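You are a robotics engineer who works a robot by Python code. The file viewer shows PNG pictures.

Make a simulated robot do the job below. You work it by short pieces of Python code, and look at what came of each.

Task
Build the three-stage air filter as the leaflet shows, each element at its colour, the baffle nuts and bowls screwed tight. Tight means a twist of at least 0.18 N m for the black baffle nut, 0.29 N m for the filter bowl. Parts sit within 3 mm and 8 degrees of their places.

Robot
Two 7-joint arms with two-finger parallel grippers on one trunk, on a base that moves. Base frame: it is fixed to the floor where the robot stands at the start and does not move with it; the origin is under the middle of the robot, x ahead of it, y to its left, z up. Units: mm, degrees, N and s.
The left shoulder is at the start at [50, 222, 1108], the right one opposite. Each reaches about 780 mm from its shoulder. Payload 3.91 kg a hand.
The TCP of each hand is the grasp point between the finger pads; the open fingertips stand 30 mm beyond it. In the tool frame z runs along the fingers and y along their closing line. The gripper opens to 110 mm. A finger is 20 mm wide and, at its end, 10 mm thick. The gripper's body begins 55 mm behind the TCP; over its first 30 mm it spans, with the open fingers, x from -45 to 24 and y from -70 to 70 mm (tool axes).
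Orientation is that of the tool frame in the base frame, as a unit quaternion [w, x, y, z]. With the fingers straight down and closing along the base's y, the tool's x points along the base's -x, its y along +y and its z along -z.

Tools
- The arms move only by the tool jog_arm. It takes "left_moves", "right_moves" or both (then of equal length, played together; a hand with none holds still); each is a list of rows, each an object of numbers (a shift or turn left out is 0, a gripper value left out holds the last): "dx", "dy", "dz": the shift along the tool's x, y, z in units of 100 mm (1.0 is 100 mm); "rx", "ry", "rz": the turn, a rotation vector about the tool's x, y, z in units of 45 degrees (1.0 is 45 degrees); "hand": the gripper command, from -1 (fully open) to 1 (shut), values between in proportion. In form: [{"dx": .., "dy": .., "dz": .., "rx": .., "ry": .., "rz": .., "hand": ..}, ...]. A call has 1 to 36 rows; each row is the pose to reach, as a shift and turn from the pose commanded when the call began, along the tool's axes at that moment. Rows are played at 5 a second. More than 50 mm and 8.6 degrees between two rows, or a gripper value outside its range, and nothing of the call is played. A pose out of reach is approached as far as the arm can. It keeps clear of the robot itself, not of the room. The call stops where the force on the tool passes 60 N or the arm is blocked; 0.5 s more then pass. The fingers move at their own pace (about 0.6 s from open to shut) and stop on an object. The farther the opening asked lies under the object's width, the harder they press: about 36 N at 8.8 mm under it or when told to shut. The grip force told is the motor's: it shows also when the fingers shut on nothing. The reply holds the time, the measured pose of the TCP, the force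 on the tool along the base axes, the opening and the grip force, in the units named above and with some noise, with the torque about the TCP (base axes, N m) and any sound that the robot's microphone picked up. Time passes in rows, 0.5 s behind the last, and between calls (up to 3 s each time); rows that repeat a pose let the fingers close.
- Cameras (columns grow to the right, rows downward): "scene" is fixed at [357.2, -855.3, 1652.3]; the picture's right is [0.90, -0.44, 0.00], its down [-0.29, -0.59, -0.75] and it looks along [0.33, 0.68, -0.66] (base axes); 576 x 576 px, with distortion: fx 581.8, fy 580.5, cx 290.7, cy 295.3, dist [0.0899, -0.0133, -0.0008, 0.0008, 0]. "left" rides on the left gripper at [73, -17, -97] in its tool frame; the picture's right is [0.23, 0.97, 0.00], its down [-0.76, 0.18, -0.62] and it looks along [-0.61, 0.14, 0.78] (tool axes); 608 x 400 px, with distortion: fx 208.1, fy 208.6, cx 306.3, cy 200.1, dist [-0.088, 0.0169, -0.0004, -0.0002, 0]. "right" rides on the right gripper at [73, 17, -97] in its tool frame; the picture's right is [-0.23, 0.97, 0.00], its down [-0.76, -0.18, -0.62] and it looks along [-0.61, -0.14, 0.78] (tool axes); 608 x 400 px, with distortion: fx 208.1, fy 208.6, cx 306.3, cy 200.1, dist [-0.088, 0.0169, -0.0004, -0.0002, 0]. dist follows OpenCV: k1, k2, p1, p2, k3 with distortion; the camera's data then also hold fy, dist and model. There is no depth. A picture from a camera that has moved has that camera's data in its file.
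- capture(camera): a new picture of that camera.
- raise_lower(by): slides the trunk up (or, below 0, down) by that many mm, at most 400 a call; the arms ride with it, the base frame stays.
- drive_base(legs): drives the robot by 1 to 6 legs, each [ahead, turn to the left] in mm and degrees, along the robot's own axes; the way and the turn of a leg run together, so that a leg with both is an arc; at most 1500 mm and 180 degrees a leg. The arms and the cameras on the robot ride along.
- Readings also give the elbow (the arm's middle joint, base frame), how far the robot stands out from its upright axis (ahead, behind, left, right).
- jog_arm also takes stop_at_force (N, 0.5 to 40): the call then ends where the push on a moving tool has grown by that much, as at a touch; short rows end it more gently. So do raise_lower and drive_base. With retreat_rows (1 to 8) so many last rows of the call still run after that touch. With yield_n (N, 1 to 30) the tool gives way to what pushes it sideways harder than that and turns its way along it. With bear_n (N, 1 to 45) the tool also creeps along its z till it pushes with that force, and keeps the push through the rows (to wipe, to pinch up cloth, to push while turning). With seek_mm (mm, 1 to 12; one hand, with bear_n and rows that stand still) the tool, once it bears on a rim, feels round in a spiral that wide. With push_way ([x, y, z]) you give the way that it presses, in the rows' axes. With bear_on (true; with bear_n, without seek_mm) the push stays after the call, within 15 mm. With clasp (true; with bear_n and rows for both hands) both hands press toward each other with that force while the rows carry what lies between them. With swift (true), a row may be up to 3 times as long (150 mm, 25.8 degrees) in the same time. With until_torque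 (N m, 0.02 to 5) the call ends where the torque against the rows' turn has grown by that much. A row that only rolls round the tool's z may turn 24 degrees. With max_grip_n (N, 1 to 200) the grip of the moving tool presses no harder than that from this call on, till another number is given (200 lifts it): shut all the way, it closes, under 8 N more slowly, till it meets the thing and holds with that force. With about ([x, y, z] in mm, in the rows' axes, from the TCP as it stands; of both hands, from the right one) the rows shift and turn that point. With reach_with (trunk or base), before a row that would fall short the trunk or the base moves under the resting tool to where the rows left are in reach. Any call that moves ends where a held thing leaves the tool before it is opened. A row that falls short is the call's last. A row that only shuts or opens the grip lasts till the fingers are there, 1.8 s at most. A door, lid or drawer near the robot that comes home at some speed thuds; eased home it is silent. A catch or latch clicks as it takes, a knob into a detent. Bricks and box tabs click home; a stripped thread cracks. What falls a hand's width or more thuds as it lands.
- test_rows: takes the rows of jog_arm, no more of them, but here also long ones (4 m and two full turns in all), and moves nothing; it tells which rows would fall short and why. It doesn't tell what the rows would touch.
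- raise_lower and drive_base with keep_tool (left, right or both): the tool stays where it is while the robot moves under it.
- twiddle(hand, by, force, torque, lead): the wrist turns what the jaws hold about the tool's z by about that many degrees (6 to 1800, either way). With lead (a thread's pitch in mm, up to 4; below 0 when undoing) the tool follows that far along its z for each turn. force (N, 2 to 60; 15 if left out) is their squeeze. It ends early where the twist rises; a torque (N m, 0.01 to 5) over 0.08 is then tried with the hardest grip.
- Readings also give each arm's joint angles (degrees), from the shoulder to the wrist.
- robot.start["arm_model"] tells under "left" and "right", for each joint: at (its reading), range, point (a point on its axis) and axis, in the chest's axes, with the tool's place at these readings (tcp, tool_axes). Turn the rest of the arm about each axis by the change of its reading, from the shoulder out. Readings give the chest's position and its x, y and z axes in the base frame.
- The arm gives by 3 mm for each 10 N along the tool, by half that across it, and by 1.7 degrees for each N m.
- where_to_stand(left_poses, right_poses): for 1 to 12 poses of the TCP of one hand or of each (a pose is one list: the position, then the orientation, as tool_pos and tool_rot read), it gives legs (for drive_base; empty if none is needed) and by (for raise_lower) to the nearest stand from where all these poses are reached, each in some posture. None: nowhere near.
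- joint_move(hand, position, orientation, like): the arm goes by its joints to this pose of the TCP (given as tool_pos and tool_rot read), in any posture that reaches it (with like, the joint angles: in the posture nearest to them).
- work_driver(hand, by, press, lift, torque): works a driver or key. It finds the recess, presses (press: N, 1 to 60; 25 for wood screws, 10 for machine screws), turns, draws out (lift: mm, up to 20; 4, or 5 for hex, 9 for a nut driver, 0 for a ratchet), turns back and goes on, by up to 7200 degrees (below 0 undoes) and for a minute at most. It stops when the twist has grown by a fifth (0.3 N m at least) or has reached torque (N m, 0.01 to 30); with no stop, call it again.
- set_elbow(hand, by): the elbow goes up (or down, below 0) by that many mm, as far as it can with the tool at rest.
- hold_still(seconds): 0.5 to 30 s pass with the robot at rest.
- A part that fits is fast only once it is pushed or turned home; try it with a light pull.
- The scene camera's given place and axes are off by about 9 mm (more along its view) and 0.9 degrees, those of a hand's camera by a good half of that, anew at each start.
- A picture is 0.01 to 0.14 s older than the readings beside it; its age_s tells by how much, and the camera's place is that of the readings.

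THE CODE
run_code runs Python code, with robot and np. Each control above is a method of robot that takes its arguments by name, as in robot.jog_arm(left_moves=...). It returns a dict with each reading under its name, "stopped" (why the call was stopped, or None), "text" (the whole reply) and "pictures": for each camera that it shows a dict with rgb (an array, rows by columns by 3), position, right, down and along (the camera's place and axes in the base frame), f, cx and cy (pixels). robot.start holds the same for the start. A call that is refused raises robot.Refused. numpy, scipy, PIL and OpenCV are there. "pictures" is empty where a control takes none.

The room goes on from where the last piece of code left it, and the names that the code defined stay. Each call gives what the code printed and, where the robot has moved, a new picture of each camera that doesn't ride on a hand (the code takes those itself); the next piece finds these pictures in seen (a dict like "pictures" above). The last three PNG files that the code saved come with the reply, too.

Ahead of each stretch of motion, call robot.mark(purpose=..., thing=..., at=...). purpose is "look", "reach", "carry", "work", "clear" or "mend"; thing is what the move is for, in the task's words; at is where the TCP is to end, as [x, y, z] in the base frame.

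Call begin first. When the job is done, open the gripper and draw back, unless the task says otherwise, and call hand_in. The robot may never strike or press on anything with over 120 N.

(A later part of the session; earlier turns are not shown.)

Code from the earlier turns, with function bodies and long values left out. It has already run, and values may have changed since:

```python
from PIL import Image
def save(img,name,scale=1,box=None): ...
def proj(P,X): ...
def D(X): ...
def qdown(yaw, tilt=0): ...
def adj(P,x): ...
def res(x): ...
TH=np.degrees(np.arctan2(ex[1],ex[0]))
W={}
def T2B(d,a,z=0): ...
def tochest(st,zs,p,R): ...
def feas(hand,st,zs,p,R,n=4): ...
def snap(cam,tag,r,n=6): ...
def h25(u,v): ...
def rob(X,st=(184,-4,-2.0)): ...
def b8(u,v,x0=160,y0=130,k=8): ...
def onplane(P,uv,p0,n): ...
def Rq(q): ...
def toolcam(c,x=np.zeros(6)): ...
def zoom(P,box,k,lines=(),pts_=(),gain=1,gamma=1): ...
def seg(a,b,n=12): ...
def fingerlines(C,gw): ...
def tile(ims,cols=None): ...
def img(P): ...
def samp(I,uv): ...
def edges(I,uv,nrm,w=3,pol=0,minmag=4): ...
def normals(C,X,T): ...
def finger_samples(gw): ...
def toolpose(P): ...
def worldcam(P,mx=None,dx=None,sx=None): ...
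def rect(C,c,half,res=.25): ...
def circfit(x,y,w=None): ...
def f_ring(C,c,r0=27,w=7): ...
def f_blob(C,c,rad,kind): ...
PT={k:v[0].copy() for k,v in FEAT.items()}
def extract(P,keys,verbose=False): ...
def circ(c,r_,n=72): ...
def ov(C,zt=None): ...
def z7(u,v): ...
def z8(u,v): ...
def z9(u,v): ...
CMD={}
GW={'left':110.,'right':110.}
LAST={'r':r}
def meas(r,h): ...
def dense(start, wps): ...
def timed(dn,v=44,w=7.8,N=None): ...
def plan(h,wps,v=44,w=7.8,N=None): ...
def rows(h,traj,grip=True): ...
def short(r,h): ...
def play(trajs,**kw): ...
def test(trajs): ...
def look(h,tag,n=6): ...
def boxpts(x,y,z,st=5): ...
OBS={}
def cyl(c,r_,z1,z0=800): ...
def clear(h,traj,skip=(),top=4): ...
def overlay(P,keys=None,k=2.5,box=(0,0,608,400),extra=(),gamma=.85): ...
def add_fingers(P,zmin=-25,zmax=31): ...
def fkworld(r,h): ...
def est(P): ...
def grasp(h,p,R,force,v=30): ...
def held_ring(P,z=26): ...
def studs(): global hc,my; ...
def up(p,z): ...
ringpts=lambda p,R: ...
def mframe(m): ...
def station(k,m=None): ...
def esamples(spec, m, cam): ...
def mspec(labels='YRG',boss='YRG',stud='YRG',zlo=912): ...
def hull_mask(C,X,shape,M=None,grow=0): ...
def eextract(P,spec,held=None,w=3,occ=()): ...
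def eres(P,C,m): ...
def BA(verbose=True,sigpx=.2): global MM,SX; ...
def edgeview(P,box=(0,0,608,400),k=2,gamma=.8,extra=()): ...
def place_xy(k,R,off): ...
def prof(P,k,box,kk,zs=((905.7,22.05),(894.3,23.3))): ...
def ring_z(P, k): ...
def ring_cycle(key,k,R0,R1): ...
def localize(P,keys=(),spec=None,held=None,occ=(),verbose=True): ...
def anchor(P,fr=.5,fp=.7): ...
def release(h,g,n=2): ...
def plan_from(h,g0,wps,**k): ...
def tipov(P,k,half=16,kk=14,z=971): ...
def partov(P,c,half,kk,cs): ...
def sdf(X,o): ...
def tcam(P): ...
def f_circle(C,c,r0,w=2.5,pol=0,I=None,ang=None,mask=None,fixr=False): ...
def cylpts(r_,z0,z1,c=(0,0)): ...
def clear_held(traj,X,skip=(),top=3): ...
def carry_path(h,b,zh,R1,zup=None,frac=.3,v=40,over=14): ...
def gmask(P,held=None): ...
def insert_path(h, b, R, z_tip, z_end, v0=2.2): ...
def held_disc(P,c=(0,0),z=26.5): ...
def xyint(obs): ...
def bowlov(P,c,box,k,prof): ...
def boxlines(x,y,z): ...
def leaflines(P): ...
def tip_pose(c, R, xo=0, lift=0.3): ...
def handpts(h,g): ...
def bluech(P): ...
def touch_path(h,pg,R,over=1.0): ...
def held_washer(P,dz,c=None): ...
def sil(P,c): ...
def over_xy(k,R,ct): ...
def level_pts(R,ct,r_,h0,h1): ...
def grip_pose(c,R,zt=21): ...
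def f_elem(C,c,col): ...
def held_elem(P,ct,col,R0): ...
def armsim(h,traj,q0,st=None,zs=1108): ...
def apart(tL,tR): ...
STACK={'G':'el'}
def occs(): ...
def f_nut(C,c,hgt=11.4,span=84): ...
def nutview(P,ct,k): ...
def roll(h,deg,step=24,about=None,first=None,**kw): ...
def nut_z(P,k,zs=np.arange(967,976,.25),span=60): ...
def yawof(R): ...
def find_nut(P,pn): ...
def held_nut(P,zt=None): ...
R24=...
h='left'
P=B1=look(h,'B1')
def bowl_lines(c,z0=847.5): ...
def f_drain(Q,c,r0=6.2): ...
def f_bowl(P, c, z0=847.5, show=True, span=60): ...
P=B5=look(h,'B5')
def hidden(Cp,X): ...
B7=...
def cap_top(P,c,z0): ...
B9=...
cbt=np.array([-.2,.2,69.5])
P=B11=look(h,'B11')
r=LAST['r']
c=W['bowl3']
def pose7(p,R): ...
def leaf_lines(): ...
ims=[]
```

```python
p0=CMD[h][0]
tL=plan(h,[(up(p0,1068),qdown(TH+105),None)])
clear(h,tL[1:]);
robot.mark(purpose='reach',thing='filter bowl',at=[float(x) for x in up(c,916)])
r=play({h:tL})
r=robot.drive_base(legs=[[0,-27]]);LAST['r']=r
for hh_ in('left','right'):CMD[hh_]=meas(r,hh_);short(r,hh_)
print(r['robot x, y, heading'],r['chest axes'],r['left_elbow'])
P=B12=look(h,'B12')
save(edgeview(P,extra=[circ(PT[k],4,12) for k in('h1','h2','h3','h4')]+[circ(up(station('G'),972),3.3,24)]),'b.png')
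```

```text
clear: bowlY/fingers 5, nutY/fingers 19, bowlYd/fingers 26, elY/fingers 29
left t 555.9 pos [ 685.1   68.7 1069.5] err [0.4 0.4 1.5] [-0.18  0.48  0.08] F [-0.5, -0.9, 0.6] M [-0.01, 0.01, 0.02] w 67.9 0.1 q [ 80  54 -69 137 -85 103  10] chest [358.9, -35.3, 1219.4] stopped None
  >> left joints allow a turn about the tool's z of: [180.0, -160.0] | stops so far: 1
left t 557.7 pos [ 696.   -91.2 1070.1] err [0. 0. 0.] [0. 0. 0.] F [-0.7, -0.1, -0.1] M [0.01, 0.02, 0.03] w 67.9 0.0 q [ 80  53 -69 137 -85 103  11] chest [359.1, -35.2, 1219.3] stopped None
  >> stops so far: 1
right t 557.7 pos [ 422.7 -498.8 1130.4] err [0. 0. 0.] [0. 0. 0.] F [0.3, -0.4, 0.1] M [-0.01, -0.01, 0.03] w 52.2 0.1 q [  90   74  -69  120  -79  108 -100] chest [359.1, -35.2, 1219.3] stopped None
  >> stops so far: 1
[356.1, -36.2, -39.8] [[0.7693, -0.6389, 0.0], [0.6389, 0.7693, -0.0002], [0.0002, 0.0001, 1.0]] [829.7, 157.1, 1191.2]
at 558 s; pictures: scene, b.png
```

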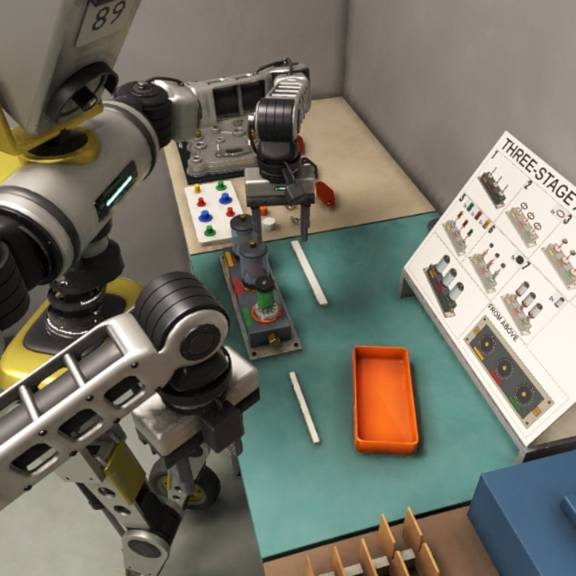

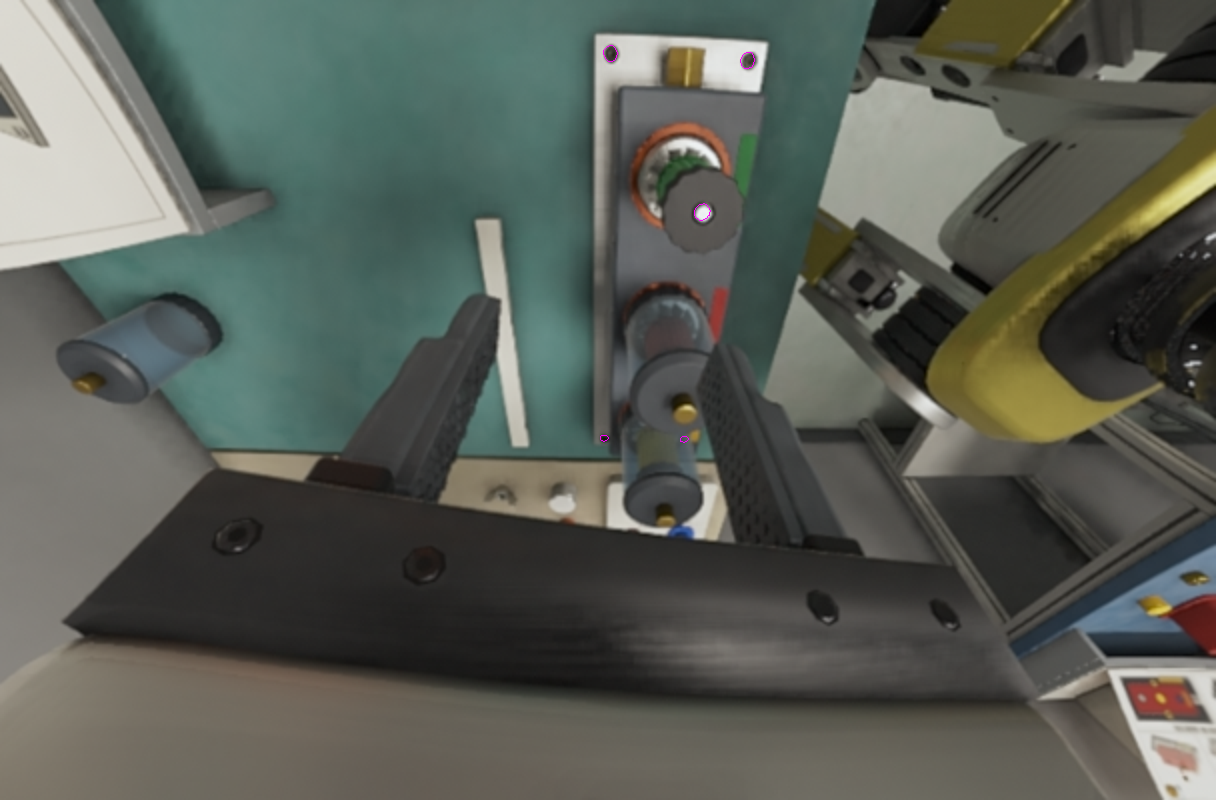

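```python
ST=(359.1,-35.2,-39.75)
localize(P,['h1','h2','h4']);anchor(P,fp=.8)
C=worldcam(P);I=img(C)
for k in 'RY':
    o=f_circle(C,up(station(k),997),6,pol=-1,I=I[...,0]-I[...,2],w=3);print(k,o,station(k))
uv=proj(C,up(c,900)).astype(int);box=(max(0,uv[0]-60),uv[1]-50,max(0,uv[0]-60)+120,uv[1]+50)
save(zoom(P,box,7,[proj(C,e) for e in [circ(up(c,847.5),27.3,48),circ(up(c,929),26.7,48),circ(up(c,945),6.2,24)]],gamma=.7),'a.png')
pb=up(c,978);Rb=qdown(TH+0);p0=CMD[h][0]
tL=plan(h,[(up(.25*p0+.75*pb,1045)+[0,12,0],qdown(TH+6),74,60),(up(pb,1020),Rb,None,35),(pb,None,None)])
for x in tL:print(x[0].round(0),round(yawof(x[1])-TH),end='; ')
print();clear(h,tL,top=7)
a=armsim(h,tL+[(up(c,916),Rb,74)],LAST['r']['left_joint angles'],zs=1219.3);print(np.round(a[-1][0]),max(x[1] for x in a))
print('arm to leaflet',min(sdf(x[2],OBS['leaf']).min() for x in a))
rt=test({h:tL+[(up(c,950),Rb,74),(up(c,916),Rb,74)]})
```

```text
loc B12 [ 0.64 -0.21 -0.14  0.   -0.03 -0.13] sd [0.52 0.42 0.57] pts [-0.3 -0.5  1.2  0.4 -2.5  0.1] est [ 697.5   -90.5  1069.42] cmd [ 696.   -91.2 1070.1]
anchor [ 1.5   0.7  -0.68] [ 0.01 -0.13 -0.14]
R (array([669.56, -20.64, 997.  ]), 5.9, 0.18, 60) [669.05 -20.48   0.  ]
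Y (array([685.66,  67.67, 997.  ]), 6.22, 0.67, 59) [685.32  68.04   0.  ]
[ 708.  -89. 1069.] 76; [ 729.  -87. 1067.] 70; [ 758.  -84. 1064.] 63; [ 788.  -81. 1062.] 55; [ 817.  -78. 1059.] 48; [ 846.  -74. 1057.] 40; [ 876.  -71. 1054.] 33; [ 905.  -68. 1051.] 25; [ 935.  -65. 1049.] 17; [ 971.  -62. 1044.] 10; [1013.  -62. 1036.] 4; [1053.  -64. 1024.] 1; [1073.  -66. 1002.] 0; [1073.  -66.  984.] 0; [1073.  -66.  978.] 0; 
clear: bowl3/fingers 15, leaf/body 21, bowl3d/fingers 30, leaf/fingers 36, bowlRd/fingers 50, bowlR/fingers 50, leaf/cam 57
[  73.   38.  -74.   35. -102.   82. -155.] 0.2922987217677509
arm to leaflet 88.90075713024652
test: 17 rows; every row is in reach
at 558 s; pictures: scene, a.png
```

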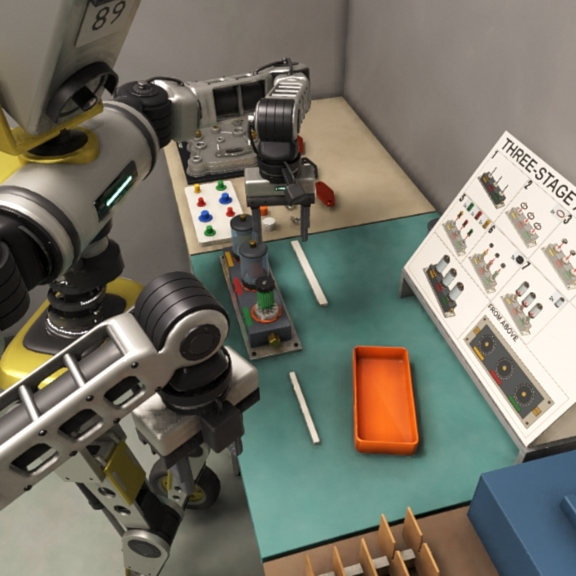

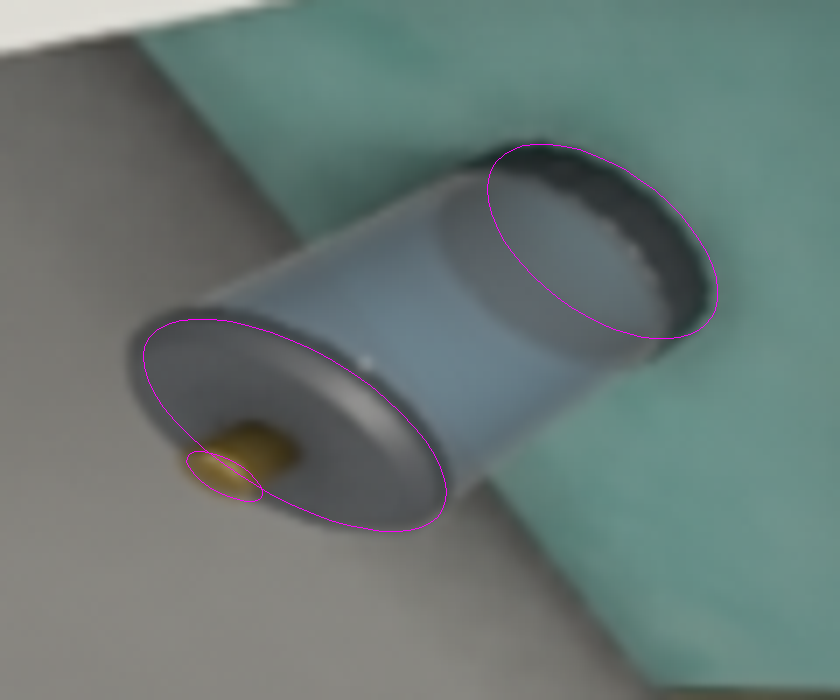

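```python
robot.mark(purpose='reach',thing='filter bowl',at=[float(x) for x in up(c,916)])
r=play({h:tL})
P=B13=look(h,'B13');C=worldcam(P)
L=[]
for e in leaf_lines():
    ok=((e-C['position'])@np.array(C['along']))/np.linalg.norm(e-C['position'],axis=1)>.45
    if ok.sum()>1:L.append(e[ok])
save(edgeview(P,extra=L),'b.png');o=f_bowl(P,c)
```

```text
left t 561.1 pos [1072.6  -65.1  977.9] err [-0.35  0.5  -0.1 ] [ 0.   0.  -0.1] F [-0.7, -1.1, 0.0] M [-0.03, 0.04, 0.0] w 74.1 0.0 q [  78   42  -72   41 -103   90 -153] chest [358.9, -35.3, 1219.4] stopped None
  >> left joints allow a turn about the tool's z of: [20.0, -330.0] | stops so far: 1
drain (array([1076.2 ,  -67.28,  944.8 ]), 5.87, 0.03, 40) collar [1074.76  -67.38  847.5 ] 81 tool [array([-3.74, -2.05, 33.48]), array([ -2.5 ,  -2.28, 130.78])]
at 561 s; pictures: scene, b.png, a.png
```

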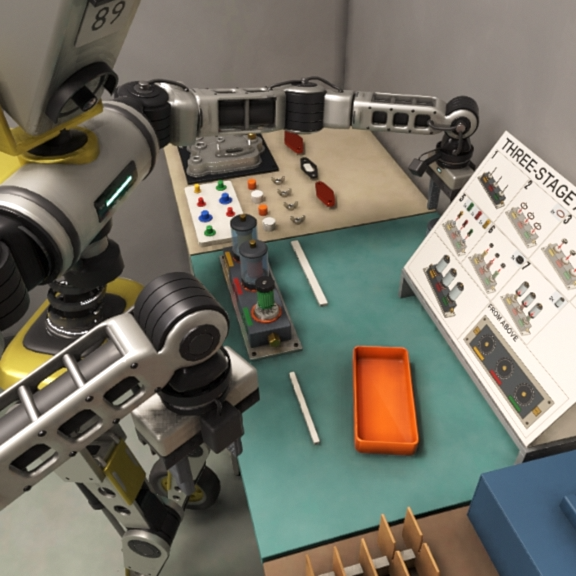

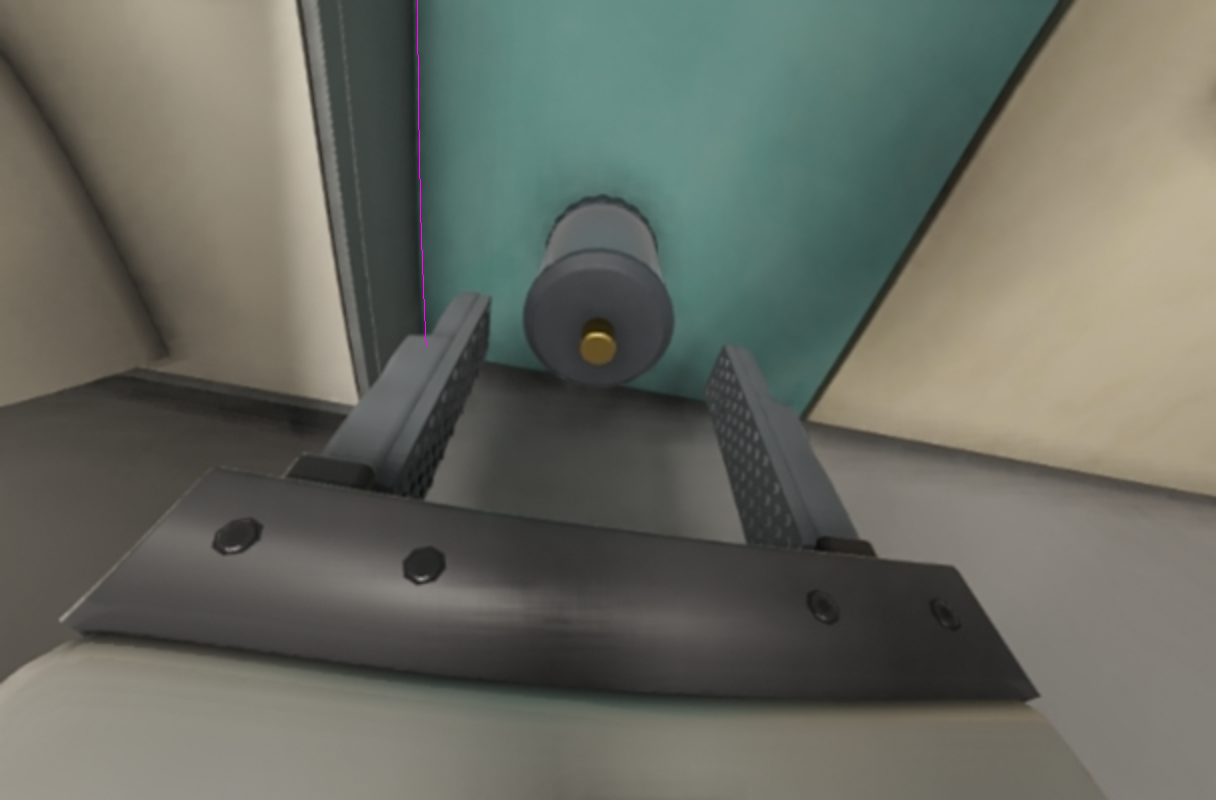

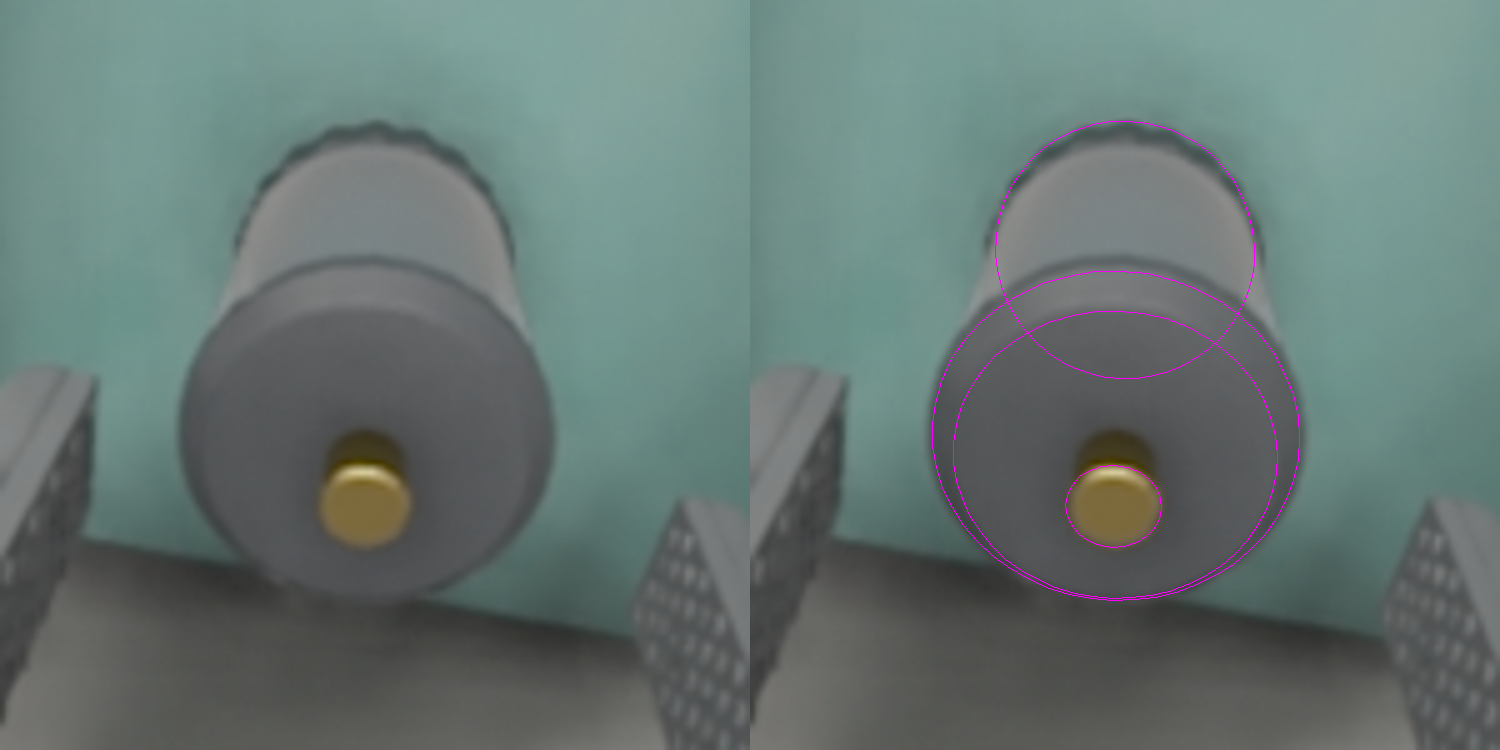

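```python
p0,R0=CMD[h]
pg=p0+np.r_[R0.apply([-2.5,-2.25,0])[:2],-62.6];print(pg)
r=grasp(h,pg,R0,20)
P=B14=look(h,'B14');p,R=est(P);print(p);o=f_bowl(P,p)
try:cap_top(P,p,847.5)
except Exception:print('fail')
OBS.pop('bowl3');OBS.pop('bowl3d')
cbt=np.array([o[1][0],o[1][1],o[1][2]*0+p[2]-847.5]);cbt[:2]=R.inv().apply(o[1]-p)[:2];print(cbt)
Rs=qdown(TH+90);b=over_xy('G',Rs,cbt);p0=CMD[h][0]
tt=plan(h,[(up(p0,965)+[0,4,0],None,None,40),(np.array([930,-55,1040.]),qdown(TH+8),None,50),(np.array([770,-105,1066.]),qdown(TH+58),None,40),(up(b,1066),Rs,None,15),(up(b,1051),None,None)],v=42)
HELD=np.vstack([level_pts(Rs,cbt,27.5,0,87),level_pts(Rs,cbt,7,87,100)])
for x in tt:print(x[0].round(0),round(yawof(x[1])-TH),end='; ')
print(len(tt));clear(h,tt,top=6);clear_held(tt,HELD,top=5);rt=test({h:tt})
a=armsim(h,tt+[(up(b,968),Rs,54)],LAST['r']['left_joint angles'],zs=1219.3);print(np.round(a[-2][0]),np.round(a[-1][0]),max(x[1] for x in a))
```

```text
[1075.    -68.26  915.4 ]
left t 563.7 pos [1074.2  -68.6  915.6] err [-0.8  -0.34  0.2 ] [ 0.   0.  -0.1] F [0.0, -0.7, -0.5] M [0.03, 0.04, -0.01] w 54.1 17.6 q [  73   37  -73   32 -103   82 -157] chest [358.9, -35.3, 1219.3] stopped None
  >> left joints allow a turn about the tool's z of: [10.0, -330.0] | stops so far: 1
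[1074.55  -68.83  915.12]
drain (array([1074.47,  -68.71,  944.8 ]), 6.03, 0.05, 44) collar [1073.87  -68.8   847.5 ] 81 tool [array([  0.15,   0.03, -29.68]), array([ 0.55,  0.06, 67.62])]
cap top (array([1073.61,  -68.69,  934.  ]), 23.01, 0.09, 40) [  0.98  -0.08 -18.88]
[ 0.55  0.06 67.62]
[1075.  -67.  930.] 0; [1069.  -65.  959.] 0; [1037.  -62.  985.] 2; [1000.  -59. 1004.] 4; [ 963.  -57. 1023.] 6; [ 924.  -60. 1038.] 12; [ 893.  -67. 1046.] 20; [ 867.  -75. 1050.] 28; [ 843.  -82. 1054.] 35; [ 818.  -90. 1058.] 43; [ 793.  -97. 1062.] 51; [ 767. -103. 1065.] 59; [ 740. -106. 1066.] 66; [ 711. -107. 1066.] 74; [ 683. -108. 1066.] 82; [ 662. -108. 1066.] 87; [ 653. -108. 1056.] 90; [ 653. -108. 1051.] 90; 18
clear: leaf/body 20, studG/fingers 47, nutG/fingers 48, leaf/cam 54, wall/body 59, elG/fingers 60
held clear: studG 11, nutG 12, elG 25, bowlR 35, nutR 46
test: 18 rows; every row is in reach
[ 76.  43. -71. 139. -89. 104.  34.] [  65.   45.  -81.  138. -108.   97.   30.] 0.21906607701993472
at 564 s; pictures: scene, a.png
```

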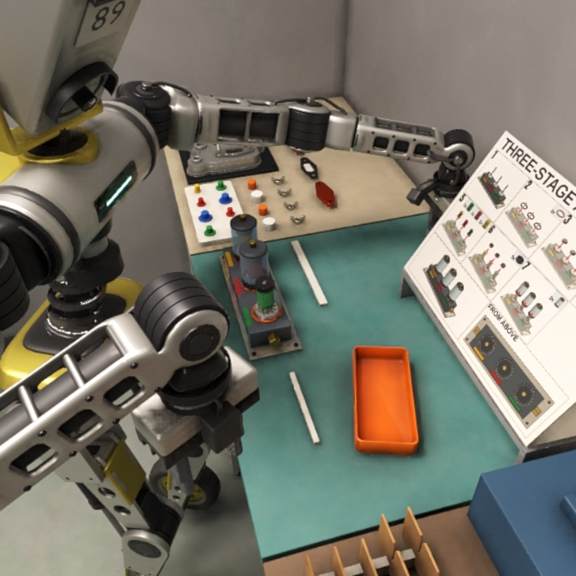

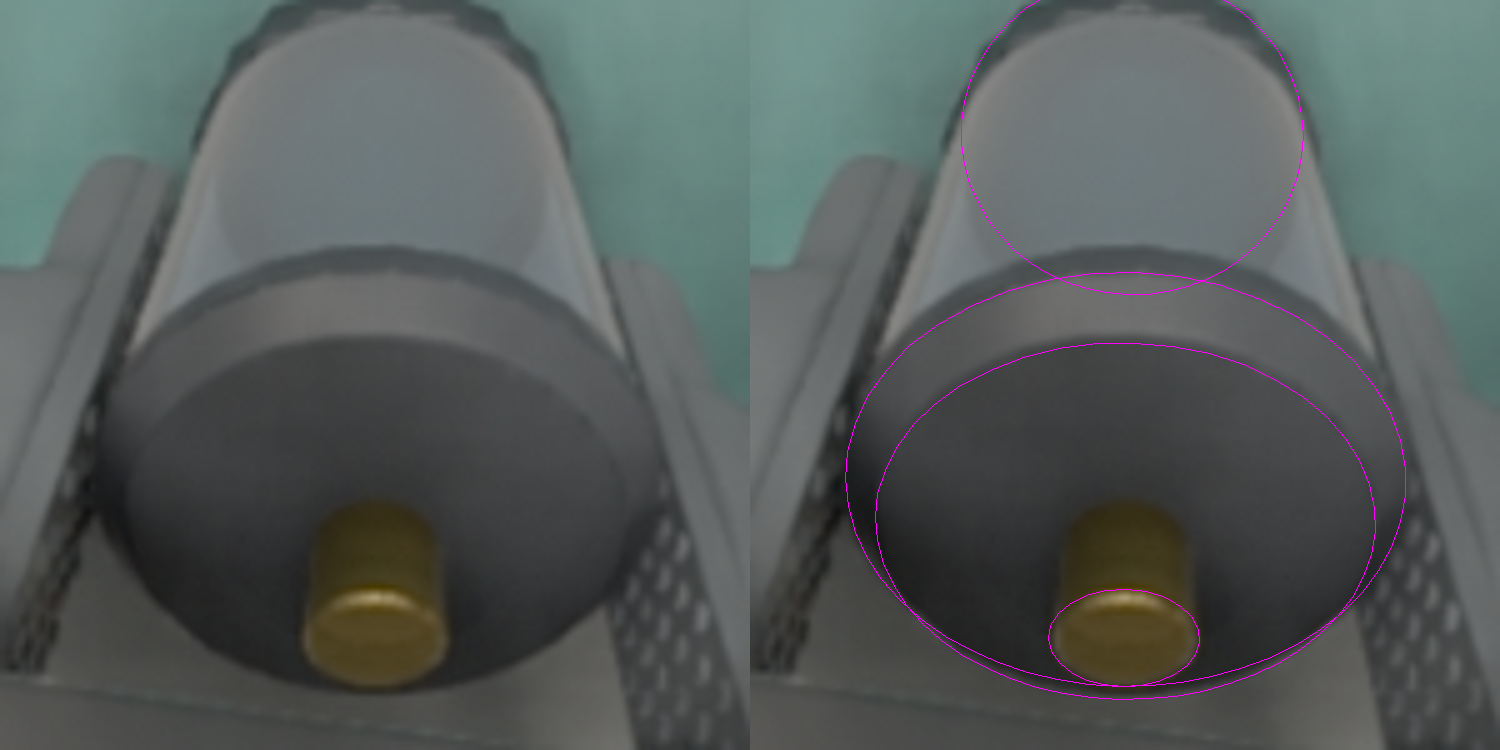

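```python
cbt=np.array([.3,.06,69.]);HELD=np.vstack([level_pts(Rs,cbt,27.5,0,87),level_pts(Rs,cbt,7,87,100)])
robot.mark(purpose='carry',thing='filter bowl',at=[float(x) for x in up(b,973)])
r=play({h:tt})
P=B15=look(h,'B15');localize(P,['h1','h2'],mspec('G','','',zlo=960),HELD,occs())
p,R=est(P);c=p+R.apply(cbt);print('rim',c,station('G'),np.degrees((R*Rs.inv()).as_rotvec()))
C=worldcam(P)
try:print(f_circle(C,up(station('G'),972),3.2,pol=-1,I=img(C)[...,1],w=2.5))
except Exception:print('no tip')
save(edgeview(P,extra=[circ(up(station('G'),972),3.3,24),circ(up(station('G'),970.5),17.5,36)]),'b.png')
o=f_bowl(P,c,c[2],span=45)
```

```text
left t 567.7 pos [ 650.  -107.5 1050.2] err [-2.94  0.97 -0.8 ] [ 0.16 -0.01 -0.26] F [-0.7, -0.3, -0.3] M [0.0, 0.01, 0.0] w 54.1 18.0 q [ 80  44 -75 140 -89 100  34] chest [358.1, -35.5, 1222.1] stopped None
  >> left joints allow a turn about the tool's z of: [200.0, -140.0] | stops so far: 1
loc B15 [ 0.74 -1.02 -0.36 -0.01 -0.03  0.01] sd [0.41 0.37 0.85] pts [-0.5  0.2 -0.1 -0.1] est [ 651.82 -108.56 1050.16] cmd [ 652.94 -108.47 1051.  ]
   edges [(2, 0.26), (4, 0.18)]
rim [ 651.97 -108.63  981.16] [ 652.78 -109.      0.  ] [ 0.18 -0.22 -0.2 ]
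(array([ 652.42, -107.68,  972.  ]), 1.74, 0.02, 19)
drain (array([ 651.72, -107.42, 1078.46]), 6.29, 0.09, 32) collar [ 651.87 -108.34  981.16] 50 tool [array([ -1.21,   0.22, -28.3 ]), array([ 0.03,  0.21, 69.  ])]
at 568 s; pictures: scene, b.png, a.png
```

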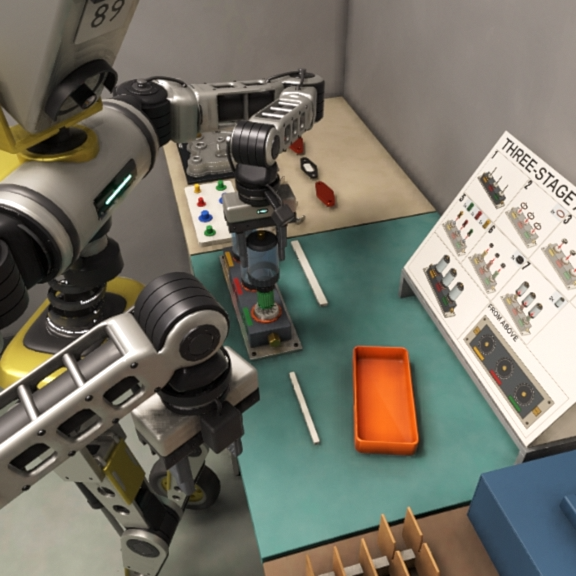

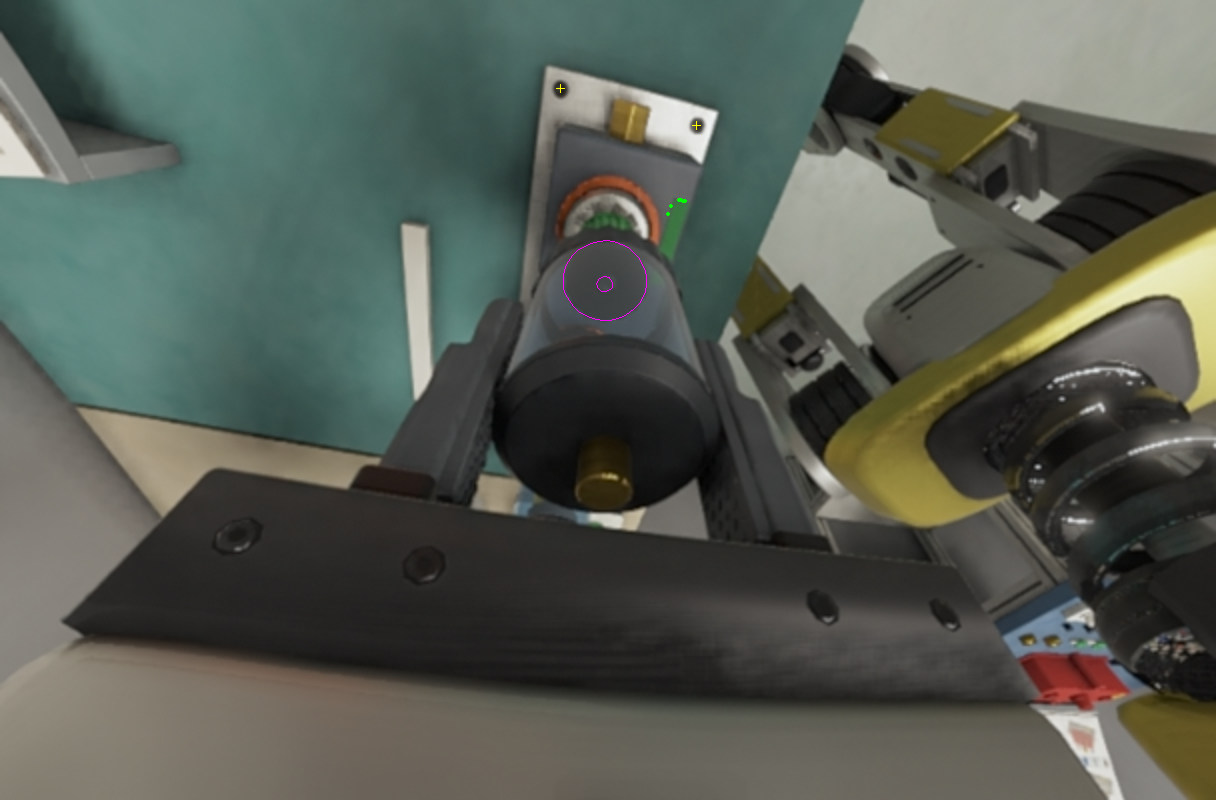

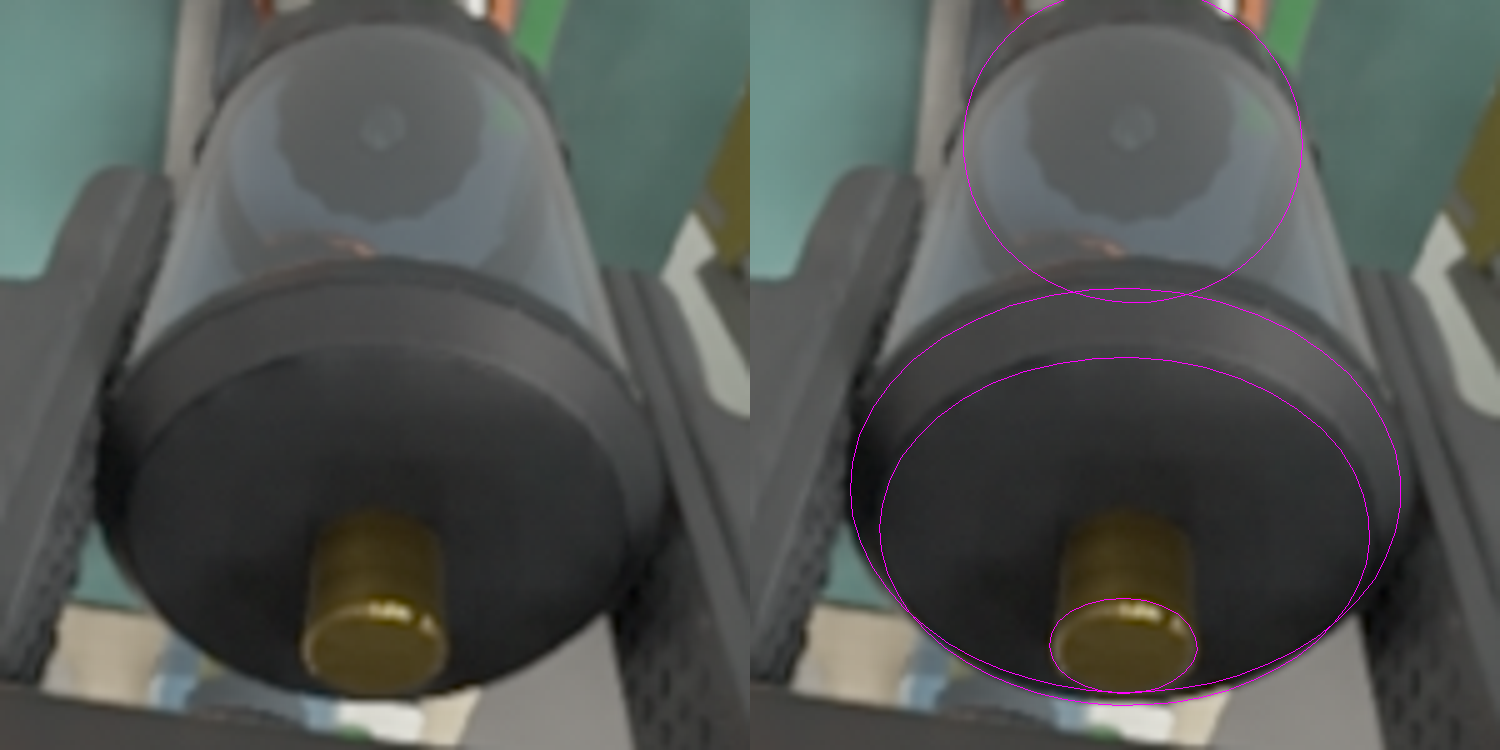

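```python
anchor(P,fp=.85)
cbt=np.array([.1,.15,69.]);b=over_xy('G',Rs,cbt)
g=GW[h]
ti=[(up(b,z),Rs,g) for z in list(np.linspace(1047,983,14))+[980,978,976.5,975,973.5,972,970.5,969,967.5]]
robot.mark(purpose='carry',thing='filter bowl',at=[float(x) for x in up(b,972)])
r=play({h:ti},stop_at_force=5)
P=B16=look(h,'B16');localize(P,['h1','h2'],mspec('G','','',zlo=960),HELD,occs())
p,R=est(P);c=p+R.apply(cbt);print('rim',c,station('G'),np.degrees((R*Rs.inv()).as_rotvec()),r['left_elbow'])
save(edgeview(P,(200,0,420,270),4,extra=[circ(up(station('G'),898),27.5,48)]),'b.png')
rt=robot.test_rows(left_moves=[dict(rz=a/45) for a in np.arange(20,181,20.).tolist()]);print(rt['text'])
```

```text
anchor [-1.12 -0.09 -0.84] [ 0.18 -0.22 -0.2 ]
left t 572.9 pos [ 652.1 -108.1  971.8] err [-0.85  0.83  4.3 ] [ 0.16 -0.01  0.23] F [-2.7, 1.4, 0.0] M [-0.07, 0.02, -0.02] w 54.1 17.5 q [  70   45  -85  138 -106   94   31] chest [357.8, -35.4, 1222.0] stopped stopped in row 23 (left hand): the force on the tool changed by as much as was asked; the commanded pose now lies on the row's line, as far along as the tool got
  >> left joints allow a turn about the tool's z of: [200.0, -150.0] | stops so far: 1 | stopped in row 23 (left hand): the force on the tool changed by as much as was asked; the commanded pose now lies on the row's line, as far along as the tool got
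loc B16 [ 0.97 -1.59 -0.2  -0.01 -0.03  0.01] sd [0.28 0.25 0.61] pts [-0.8  0.1 -0.  -0.3] est [ 652.77 -109.04  971.53] cmd [ 652.1 -108.1  971.8]
   edges [(3, 0.26), (4, 0.05)]
rim [ 652.76 -108.97  902.53] [ 652.78 -109.      0.  ] [ 0.12 -0.13  0.26] [825.4, 120.4, 1143.4]
every row is in reach
at 573 s; pictures: scene, b.png
```

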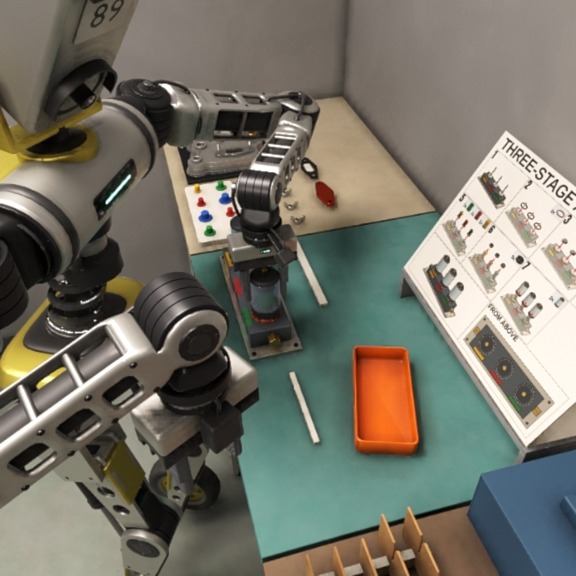

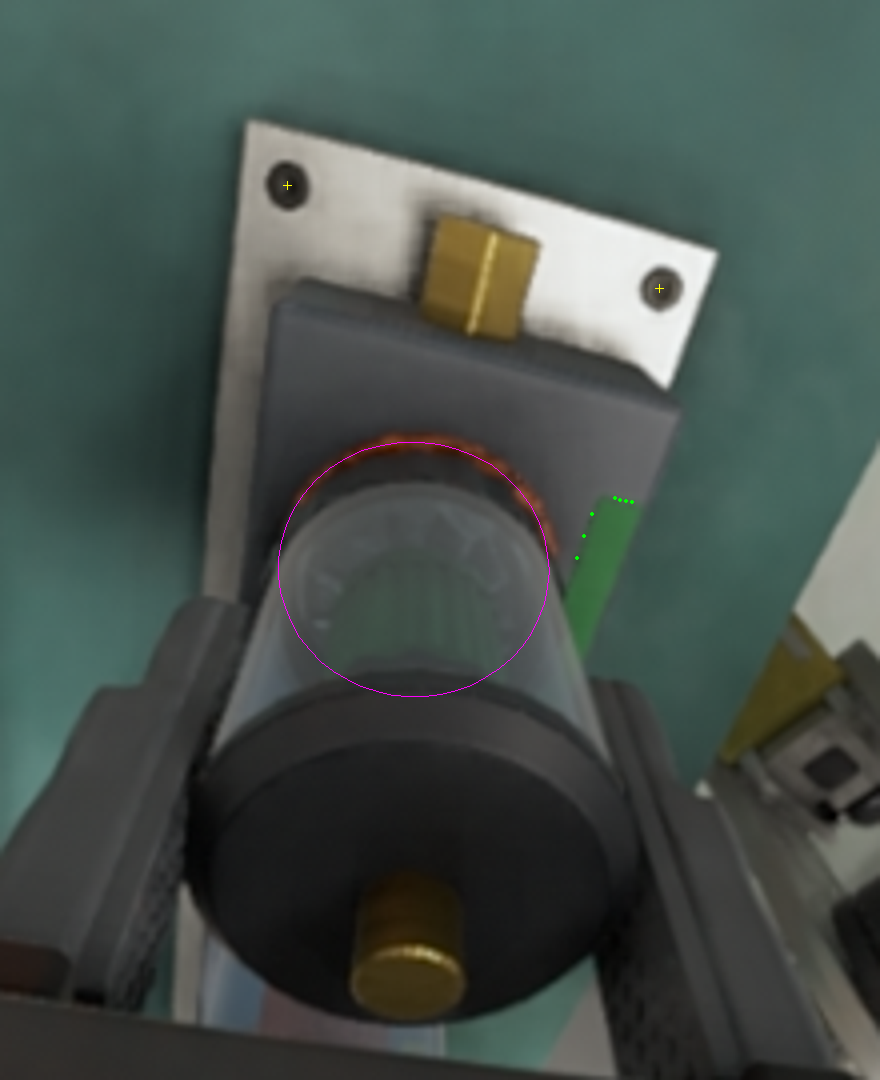

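```python
robot.mark(purpose='work',thing='filter bowl',at=[float(x) for x in up(station('G'),968)])
r=roll(h,176,23.5,about=cbt,bear_n=4,until_torque=0.25)
if r['stopped'] is None and abs(r['left_moment'][2])<.13 and np.linalg.norm(r['left_force'])<12:
    r=robot.twiddle(hand='left',by=900,force=15,torque=0.42,lead=2.0);LAST['r']=r
    CMD[h]=meas(r,h);GW[h]=r['left_grip_width'];short(r,h)
P=B17=look(h,'B17');print(r['left_elbow'])
save(edgeview(P,extra=[circ(PT[k],4,12) for k in('h1','h2','h3','h4')]),'b.png')
```

```text
left t 575.2 pos [ 652.8 -111.2  968.9] err [0. 0. 0.] [0. 0. 0.] F [-5.1, -4.9, 1.9] M [0.24, -0.23, 0.0] w 54.1 17.4 q [  80   45  -95  138 -104   87 -144] chest [357.6, -36.0, 1222.1] stopped None
  >> left joints allow a turn about the tool's z of: [30.0, -320.0] | stops so far: 1
dz [ 0.7 -3.1 -2.9] roll [  0.63   0.08 176.26]
left t 624.4 pos [ 651.  -109.   967.4] err [0. 0. 0.] [0. 0. 0.] F [-0.6, 0.4, 0.8] M [-0.01, -0.01, 0.0] w 68.8 0.1 q [  57   44  -73  138 -111  102   -2] chest [358.1, -35.5, 1222.1] stopped the twist at the wrist rose to the torque asked for
  >> stops so far: 1 | fingers rolled: 553.0 | strokes: 6 | stopped: the twist at the wrist rose to the torque asked for
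[811.9, 124.5, 1104.4]
at 624 s; pictures: scene, b.png
```

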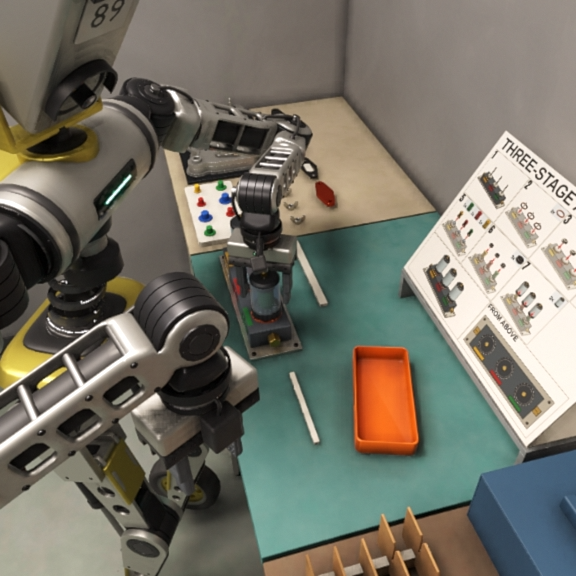

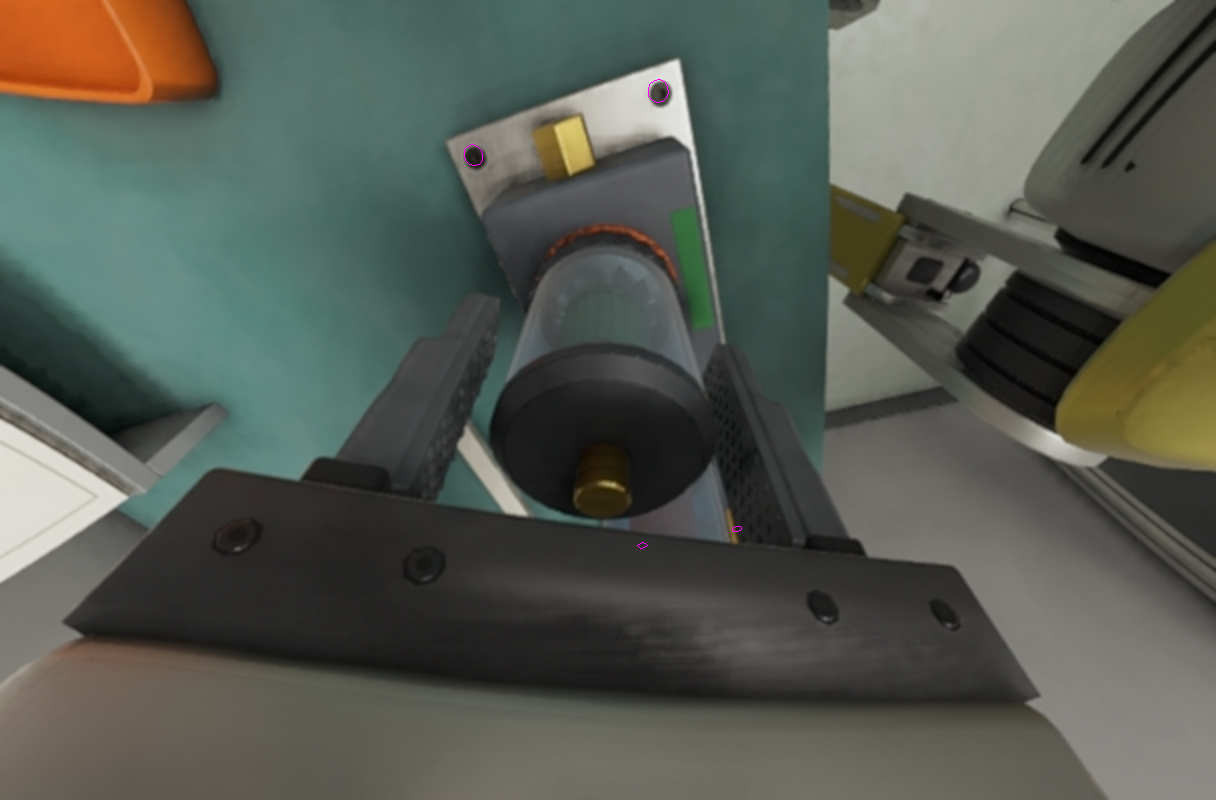

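```python
STACK['G']='bowl';OBS['bowlG']=cyl(station('G'),28,987);OBS['bowlGd']=cyl(station('G'),7,1000)
localize(P,['h1','h2'],mspec('G','','',zlo=960),HELD,occs());anchor(P,fp=.6)
p0,R0=CMD[h];print(yawof(R0)-TH)
pe=np.array([745,-95,1140.])
tL=plan(h,[(up(p0,1075),None,None,30),(pe,None,None)])
clear(h,tL);rt=test({h:tL})
if 'every row is in reach' in rt['text']:
    robot.mark(purpose='clear',thing='three-stage air filter',at=[float(x) for x in pe])
    r=play({h:tL})
    P=B18=look(h,'B18')
    save(edgeview(P,extra=[circ(PT[k],4,12) for k in('h1','h2','h3','h4')]),'b.png')
```

```text
loc B17 [ 0.14 -1.09 -0.35 -0.   -0.02  0.02] sd [0.24 0.23 0.49] pts [-0.6  0.1  0.1 -0. ] est [ 651.83 -110.02  966.59] cmd [ 651.  -109.   967.4]
   edges [(4, 0.11), (7, 0.14)]
anchor [ 0.83 -1.02 -0.81] [-0.07 -0.14  0.04]
60.788446535028854
clear: bowlG/fingers 6, nutG/fingers 16, elG/fingers 18, bowlGd/fingers 27
test: 8 rows; every row is in reach
left t 626.4 pos [ 745.2  -95.6 1139.8] err [ 0.2 -0.6 -0.2] [-0.01  0.17 -0.02] F [0.1, -0.5, 0.0] M [0.01, -0.01, -0.01] w 68.8 0.1 q [ 97  56 -74 125 -74 105 -18] chest [356.7, -35.2, 1222.9] stopped None
  >> left joints allow a turn about the tool's z of: [150.0, -190.0] | stops so far: 1
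at 626 s; pictures: scene, b.png
```

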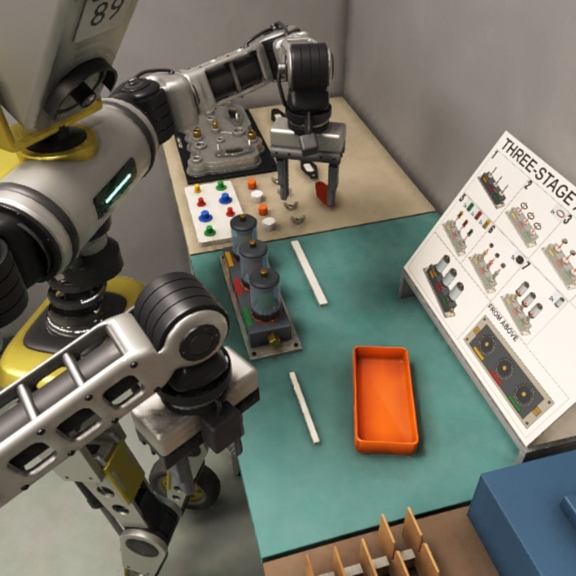

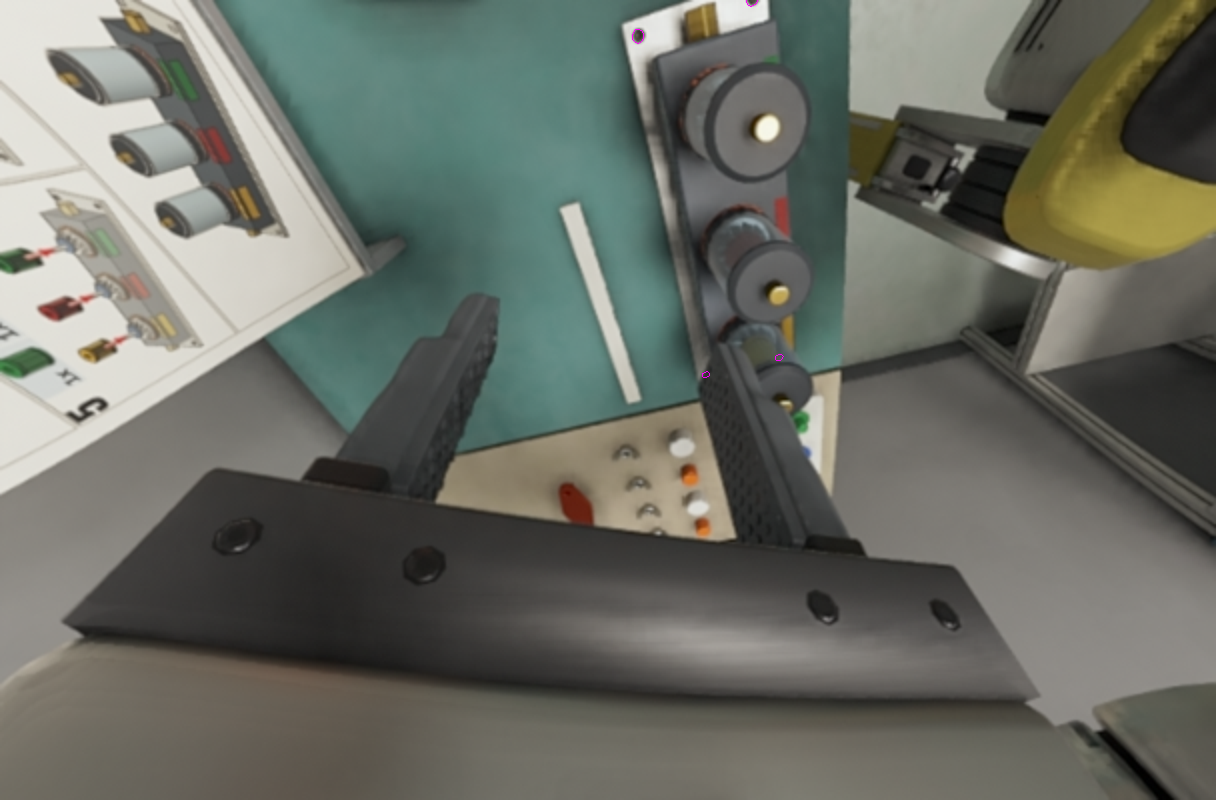

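```python
localize(P,['h2'],mspec('RG','','',zlo=960),None,occs())
def drain_z(Q,k):
    C=worldcam(Q);I=img(C);o=f_circle(C,up(station(k),997),6,pol=-1,I=I[...,0]-I[...,2],w=3)
    d=o[0]-C['position'];s=((station(k)-C['position'])[:2]@d[:2])/(d[:2]@d[:2]);X=C['position']+s*d
    return round(X[2],1),(X-station(k))[:2].round(1)
print('R',drain_z(B12,'R'),drain_z(B9,'R'),drain_z(B18,'R'))
print('Y',drain_z(B12,'Y'),drain_z(B11,'Y'))
print('G',drain_z(B17,'G'),drain_z(B18,'G'))
S0=robot.start['pictures']['scene']['rgb'];S1=np.mean([robot.capture(camera='scene')['pictures']['scene']['rgb'].astype(float) for _ in range(5)],0).astype(np.uint8)
save(tile([Image.fromarray(S0),Image.fromarray(S1)]),'a.png')
save(S1,'b.png',6,(205,200,325,370))
save(robot.capture(camera='right')['pictures']['right']['rgb'],'c.png',2)
```

```text
loc B18 [ 0.34  0.26 -0.25  0.02 -0.02  0.01] sd [0.54 0.53 0.89] pts [-0.   0.3] est [ 745.54  -95.24 1140.27] cmd [ 745.  -95. 1140.]
   edges [(2, 0.06), (4, 0.13)]
R (np.float64(996.8), array([0.5, 0.1])) (np.float64(997.0), array([-0.4,  0.3])) (np.float64(997.6), array([-0.2, -0.1]))
Y (np.float64(996.7), array([ 0.3, -0. ])) (np.float64(997.6), array([-0.5, -0.3]))
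G (np.float64(997.2), array([-0.1,  0.1])) (np.float64(997.7), array([0.1, 0.1]))
at 626 s; pictures: a.png, b.png, c.png
```

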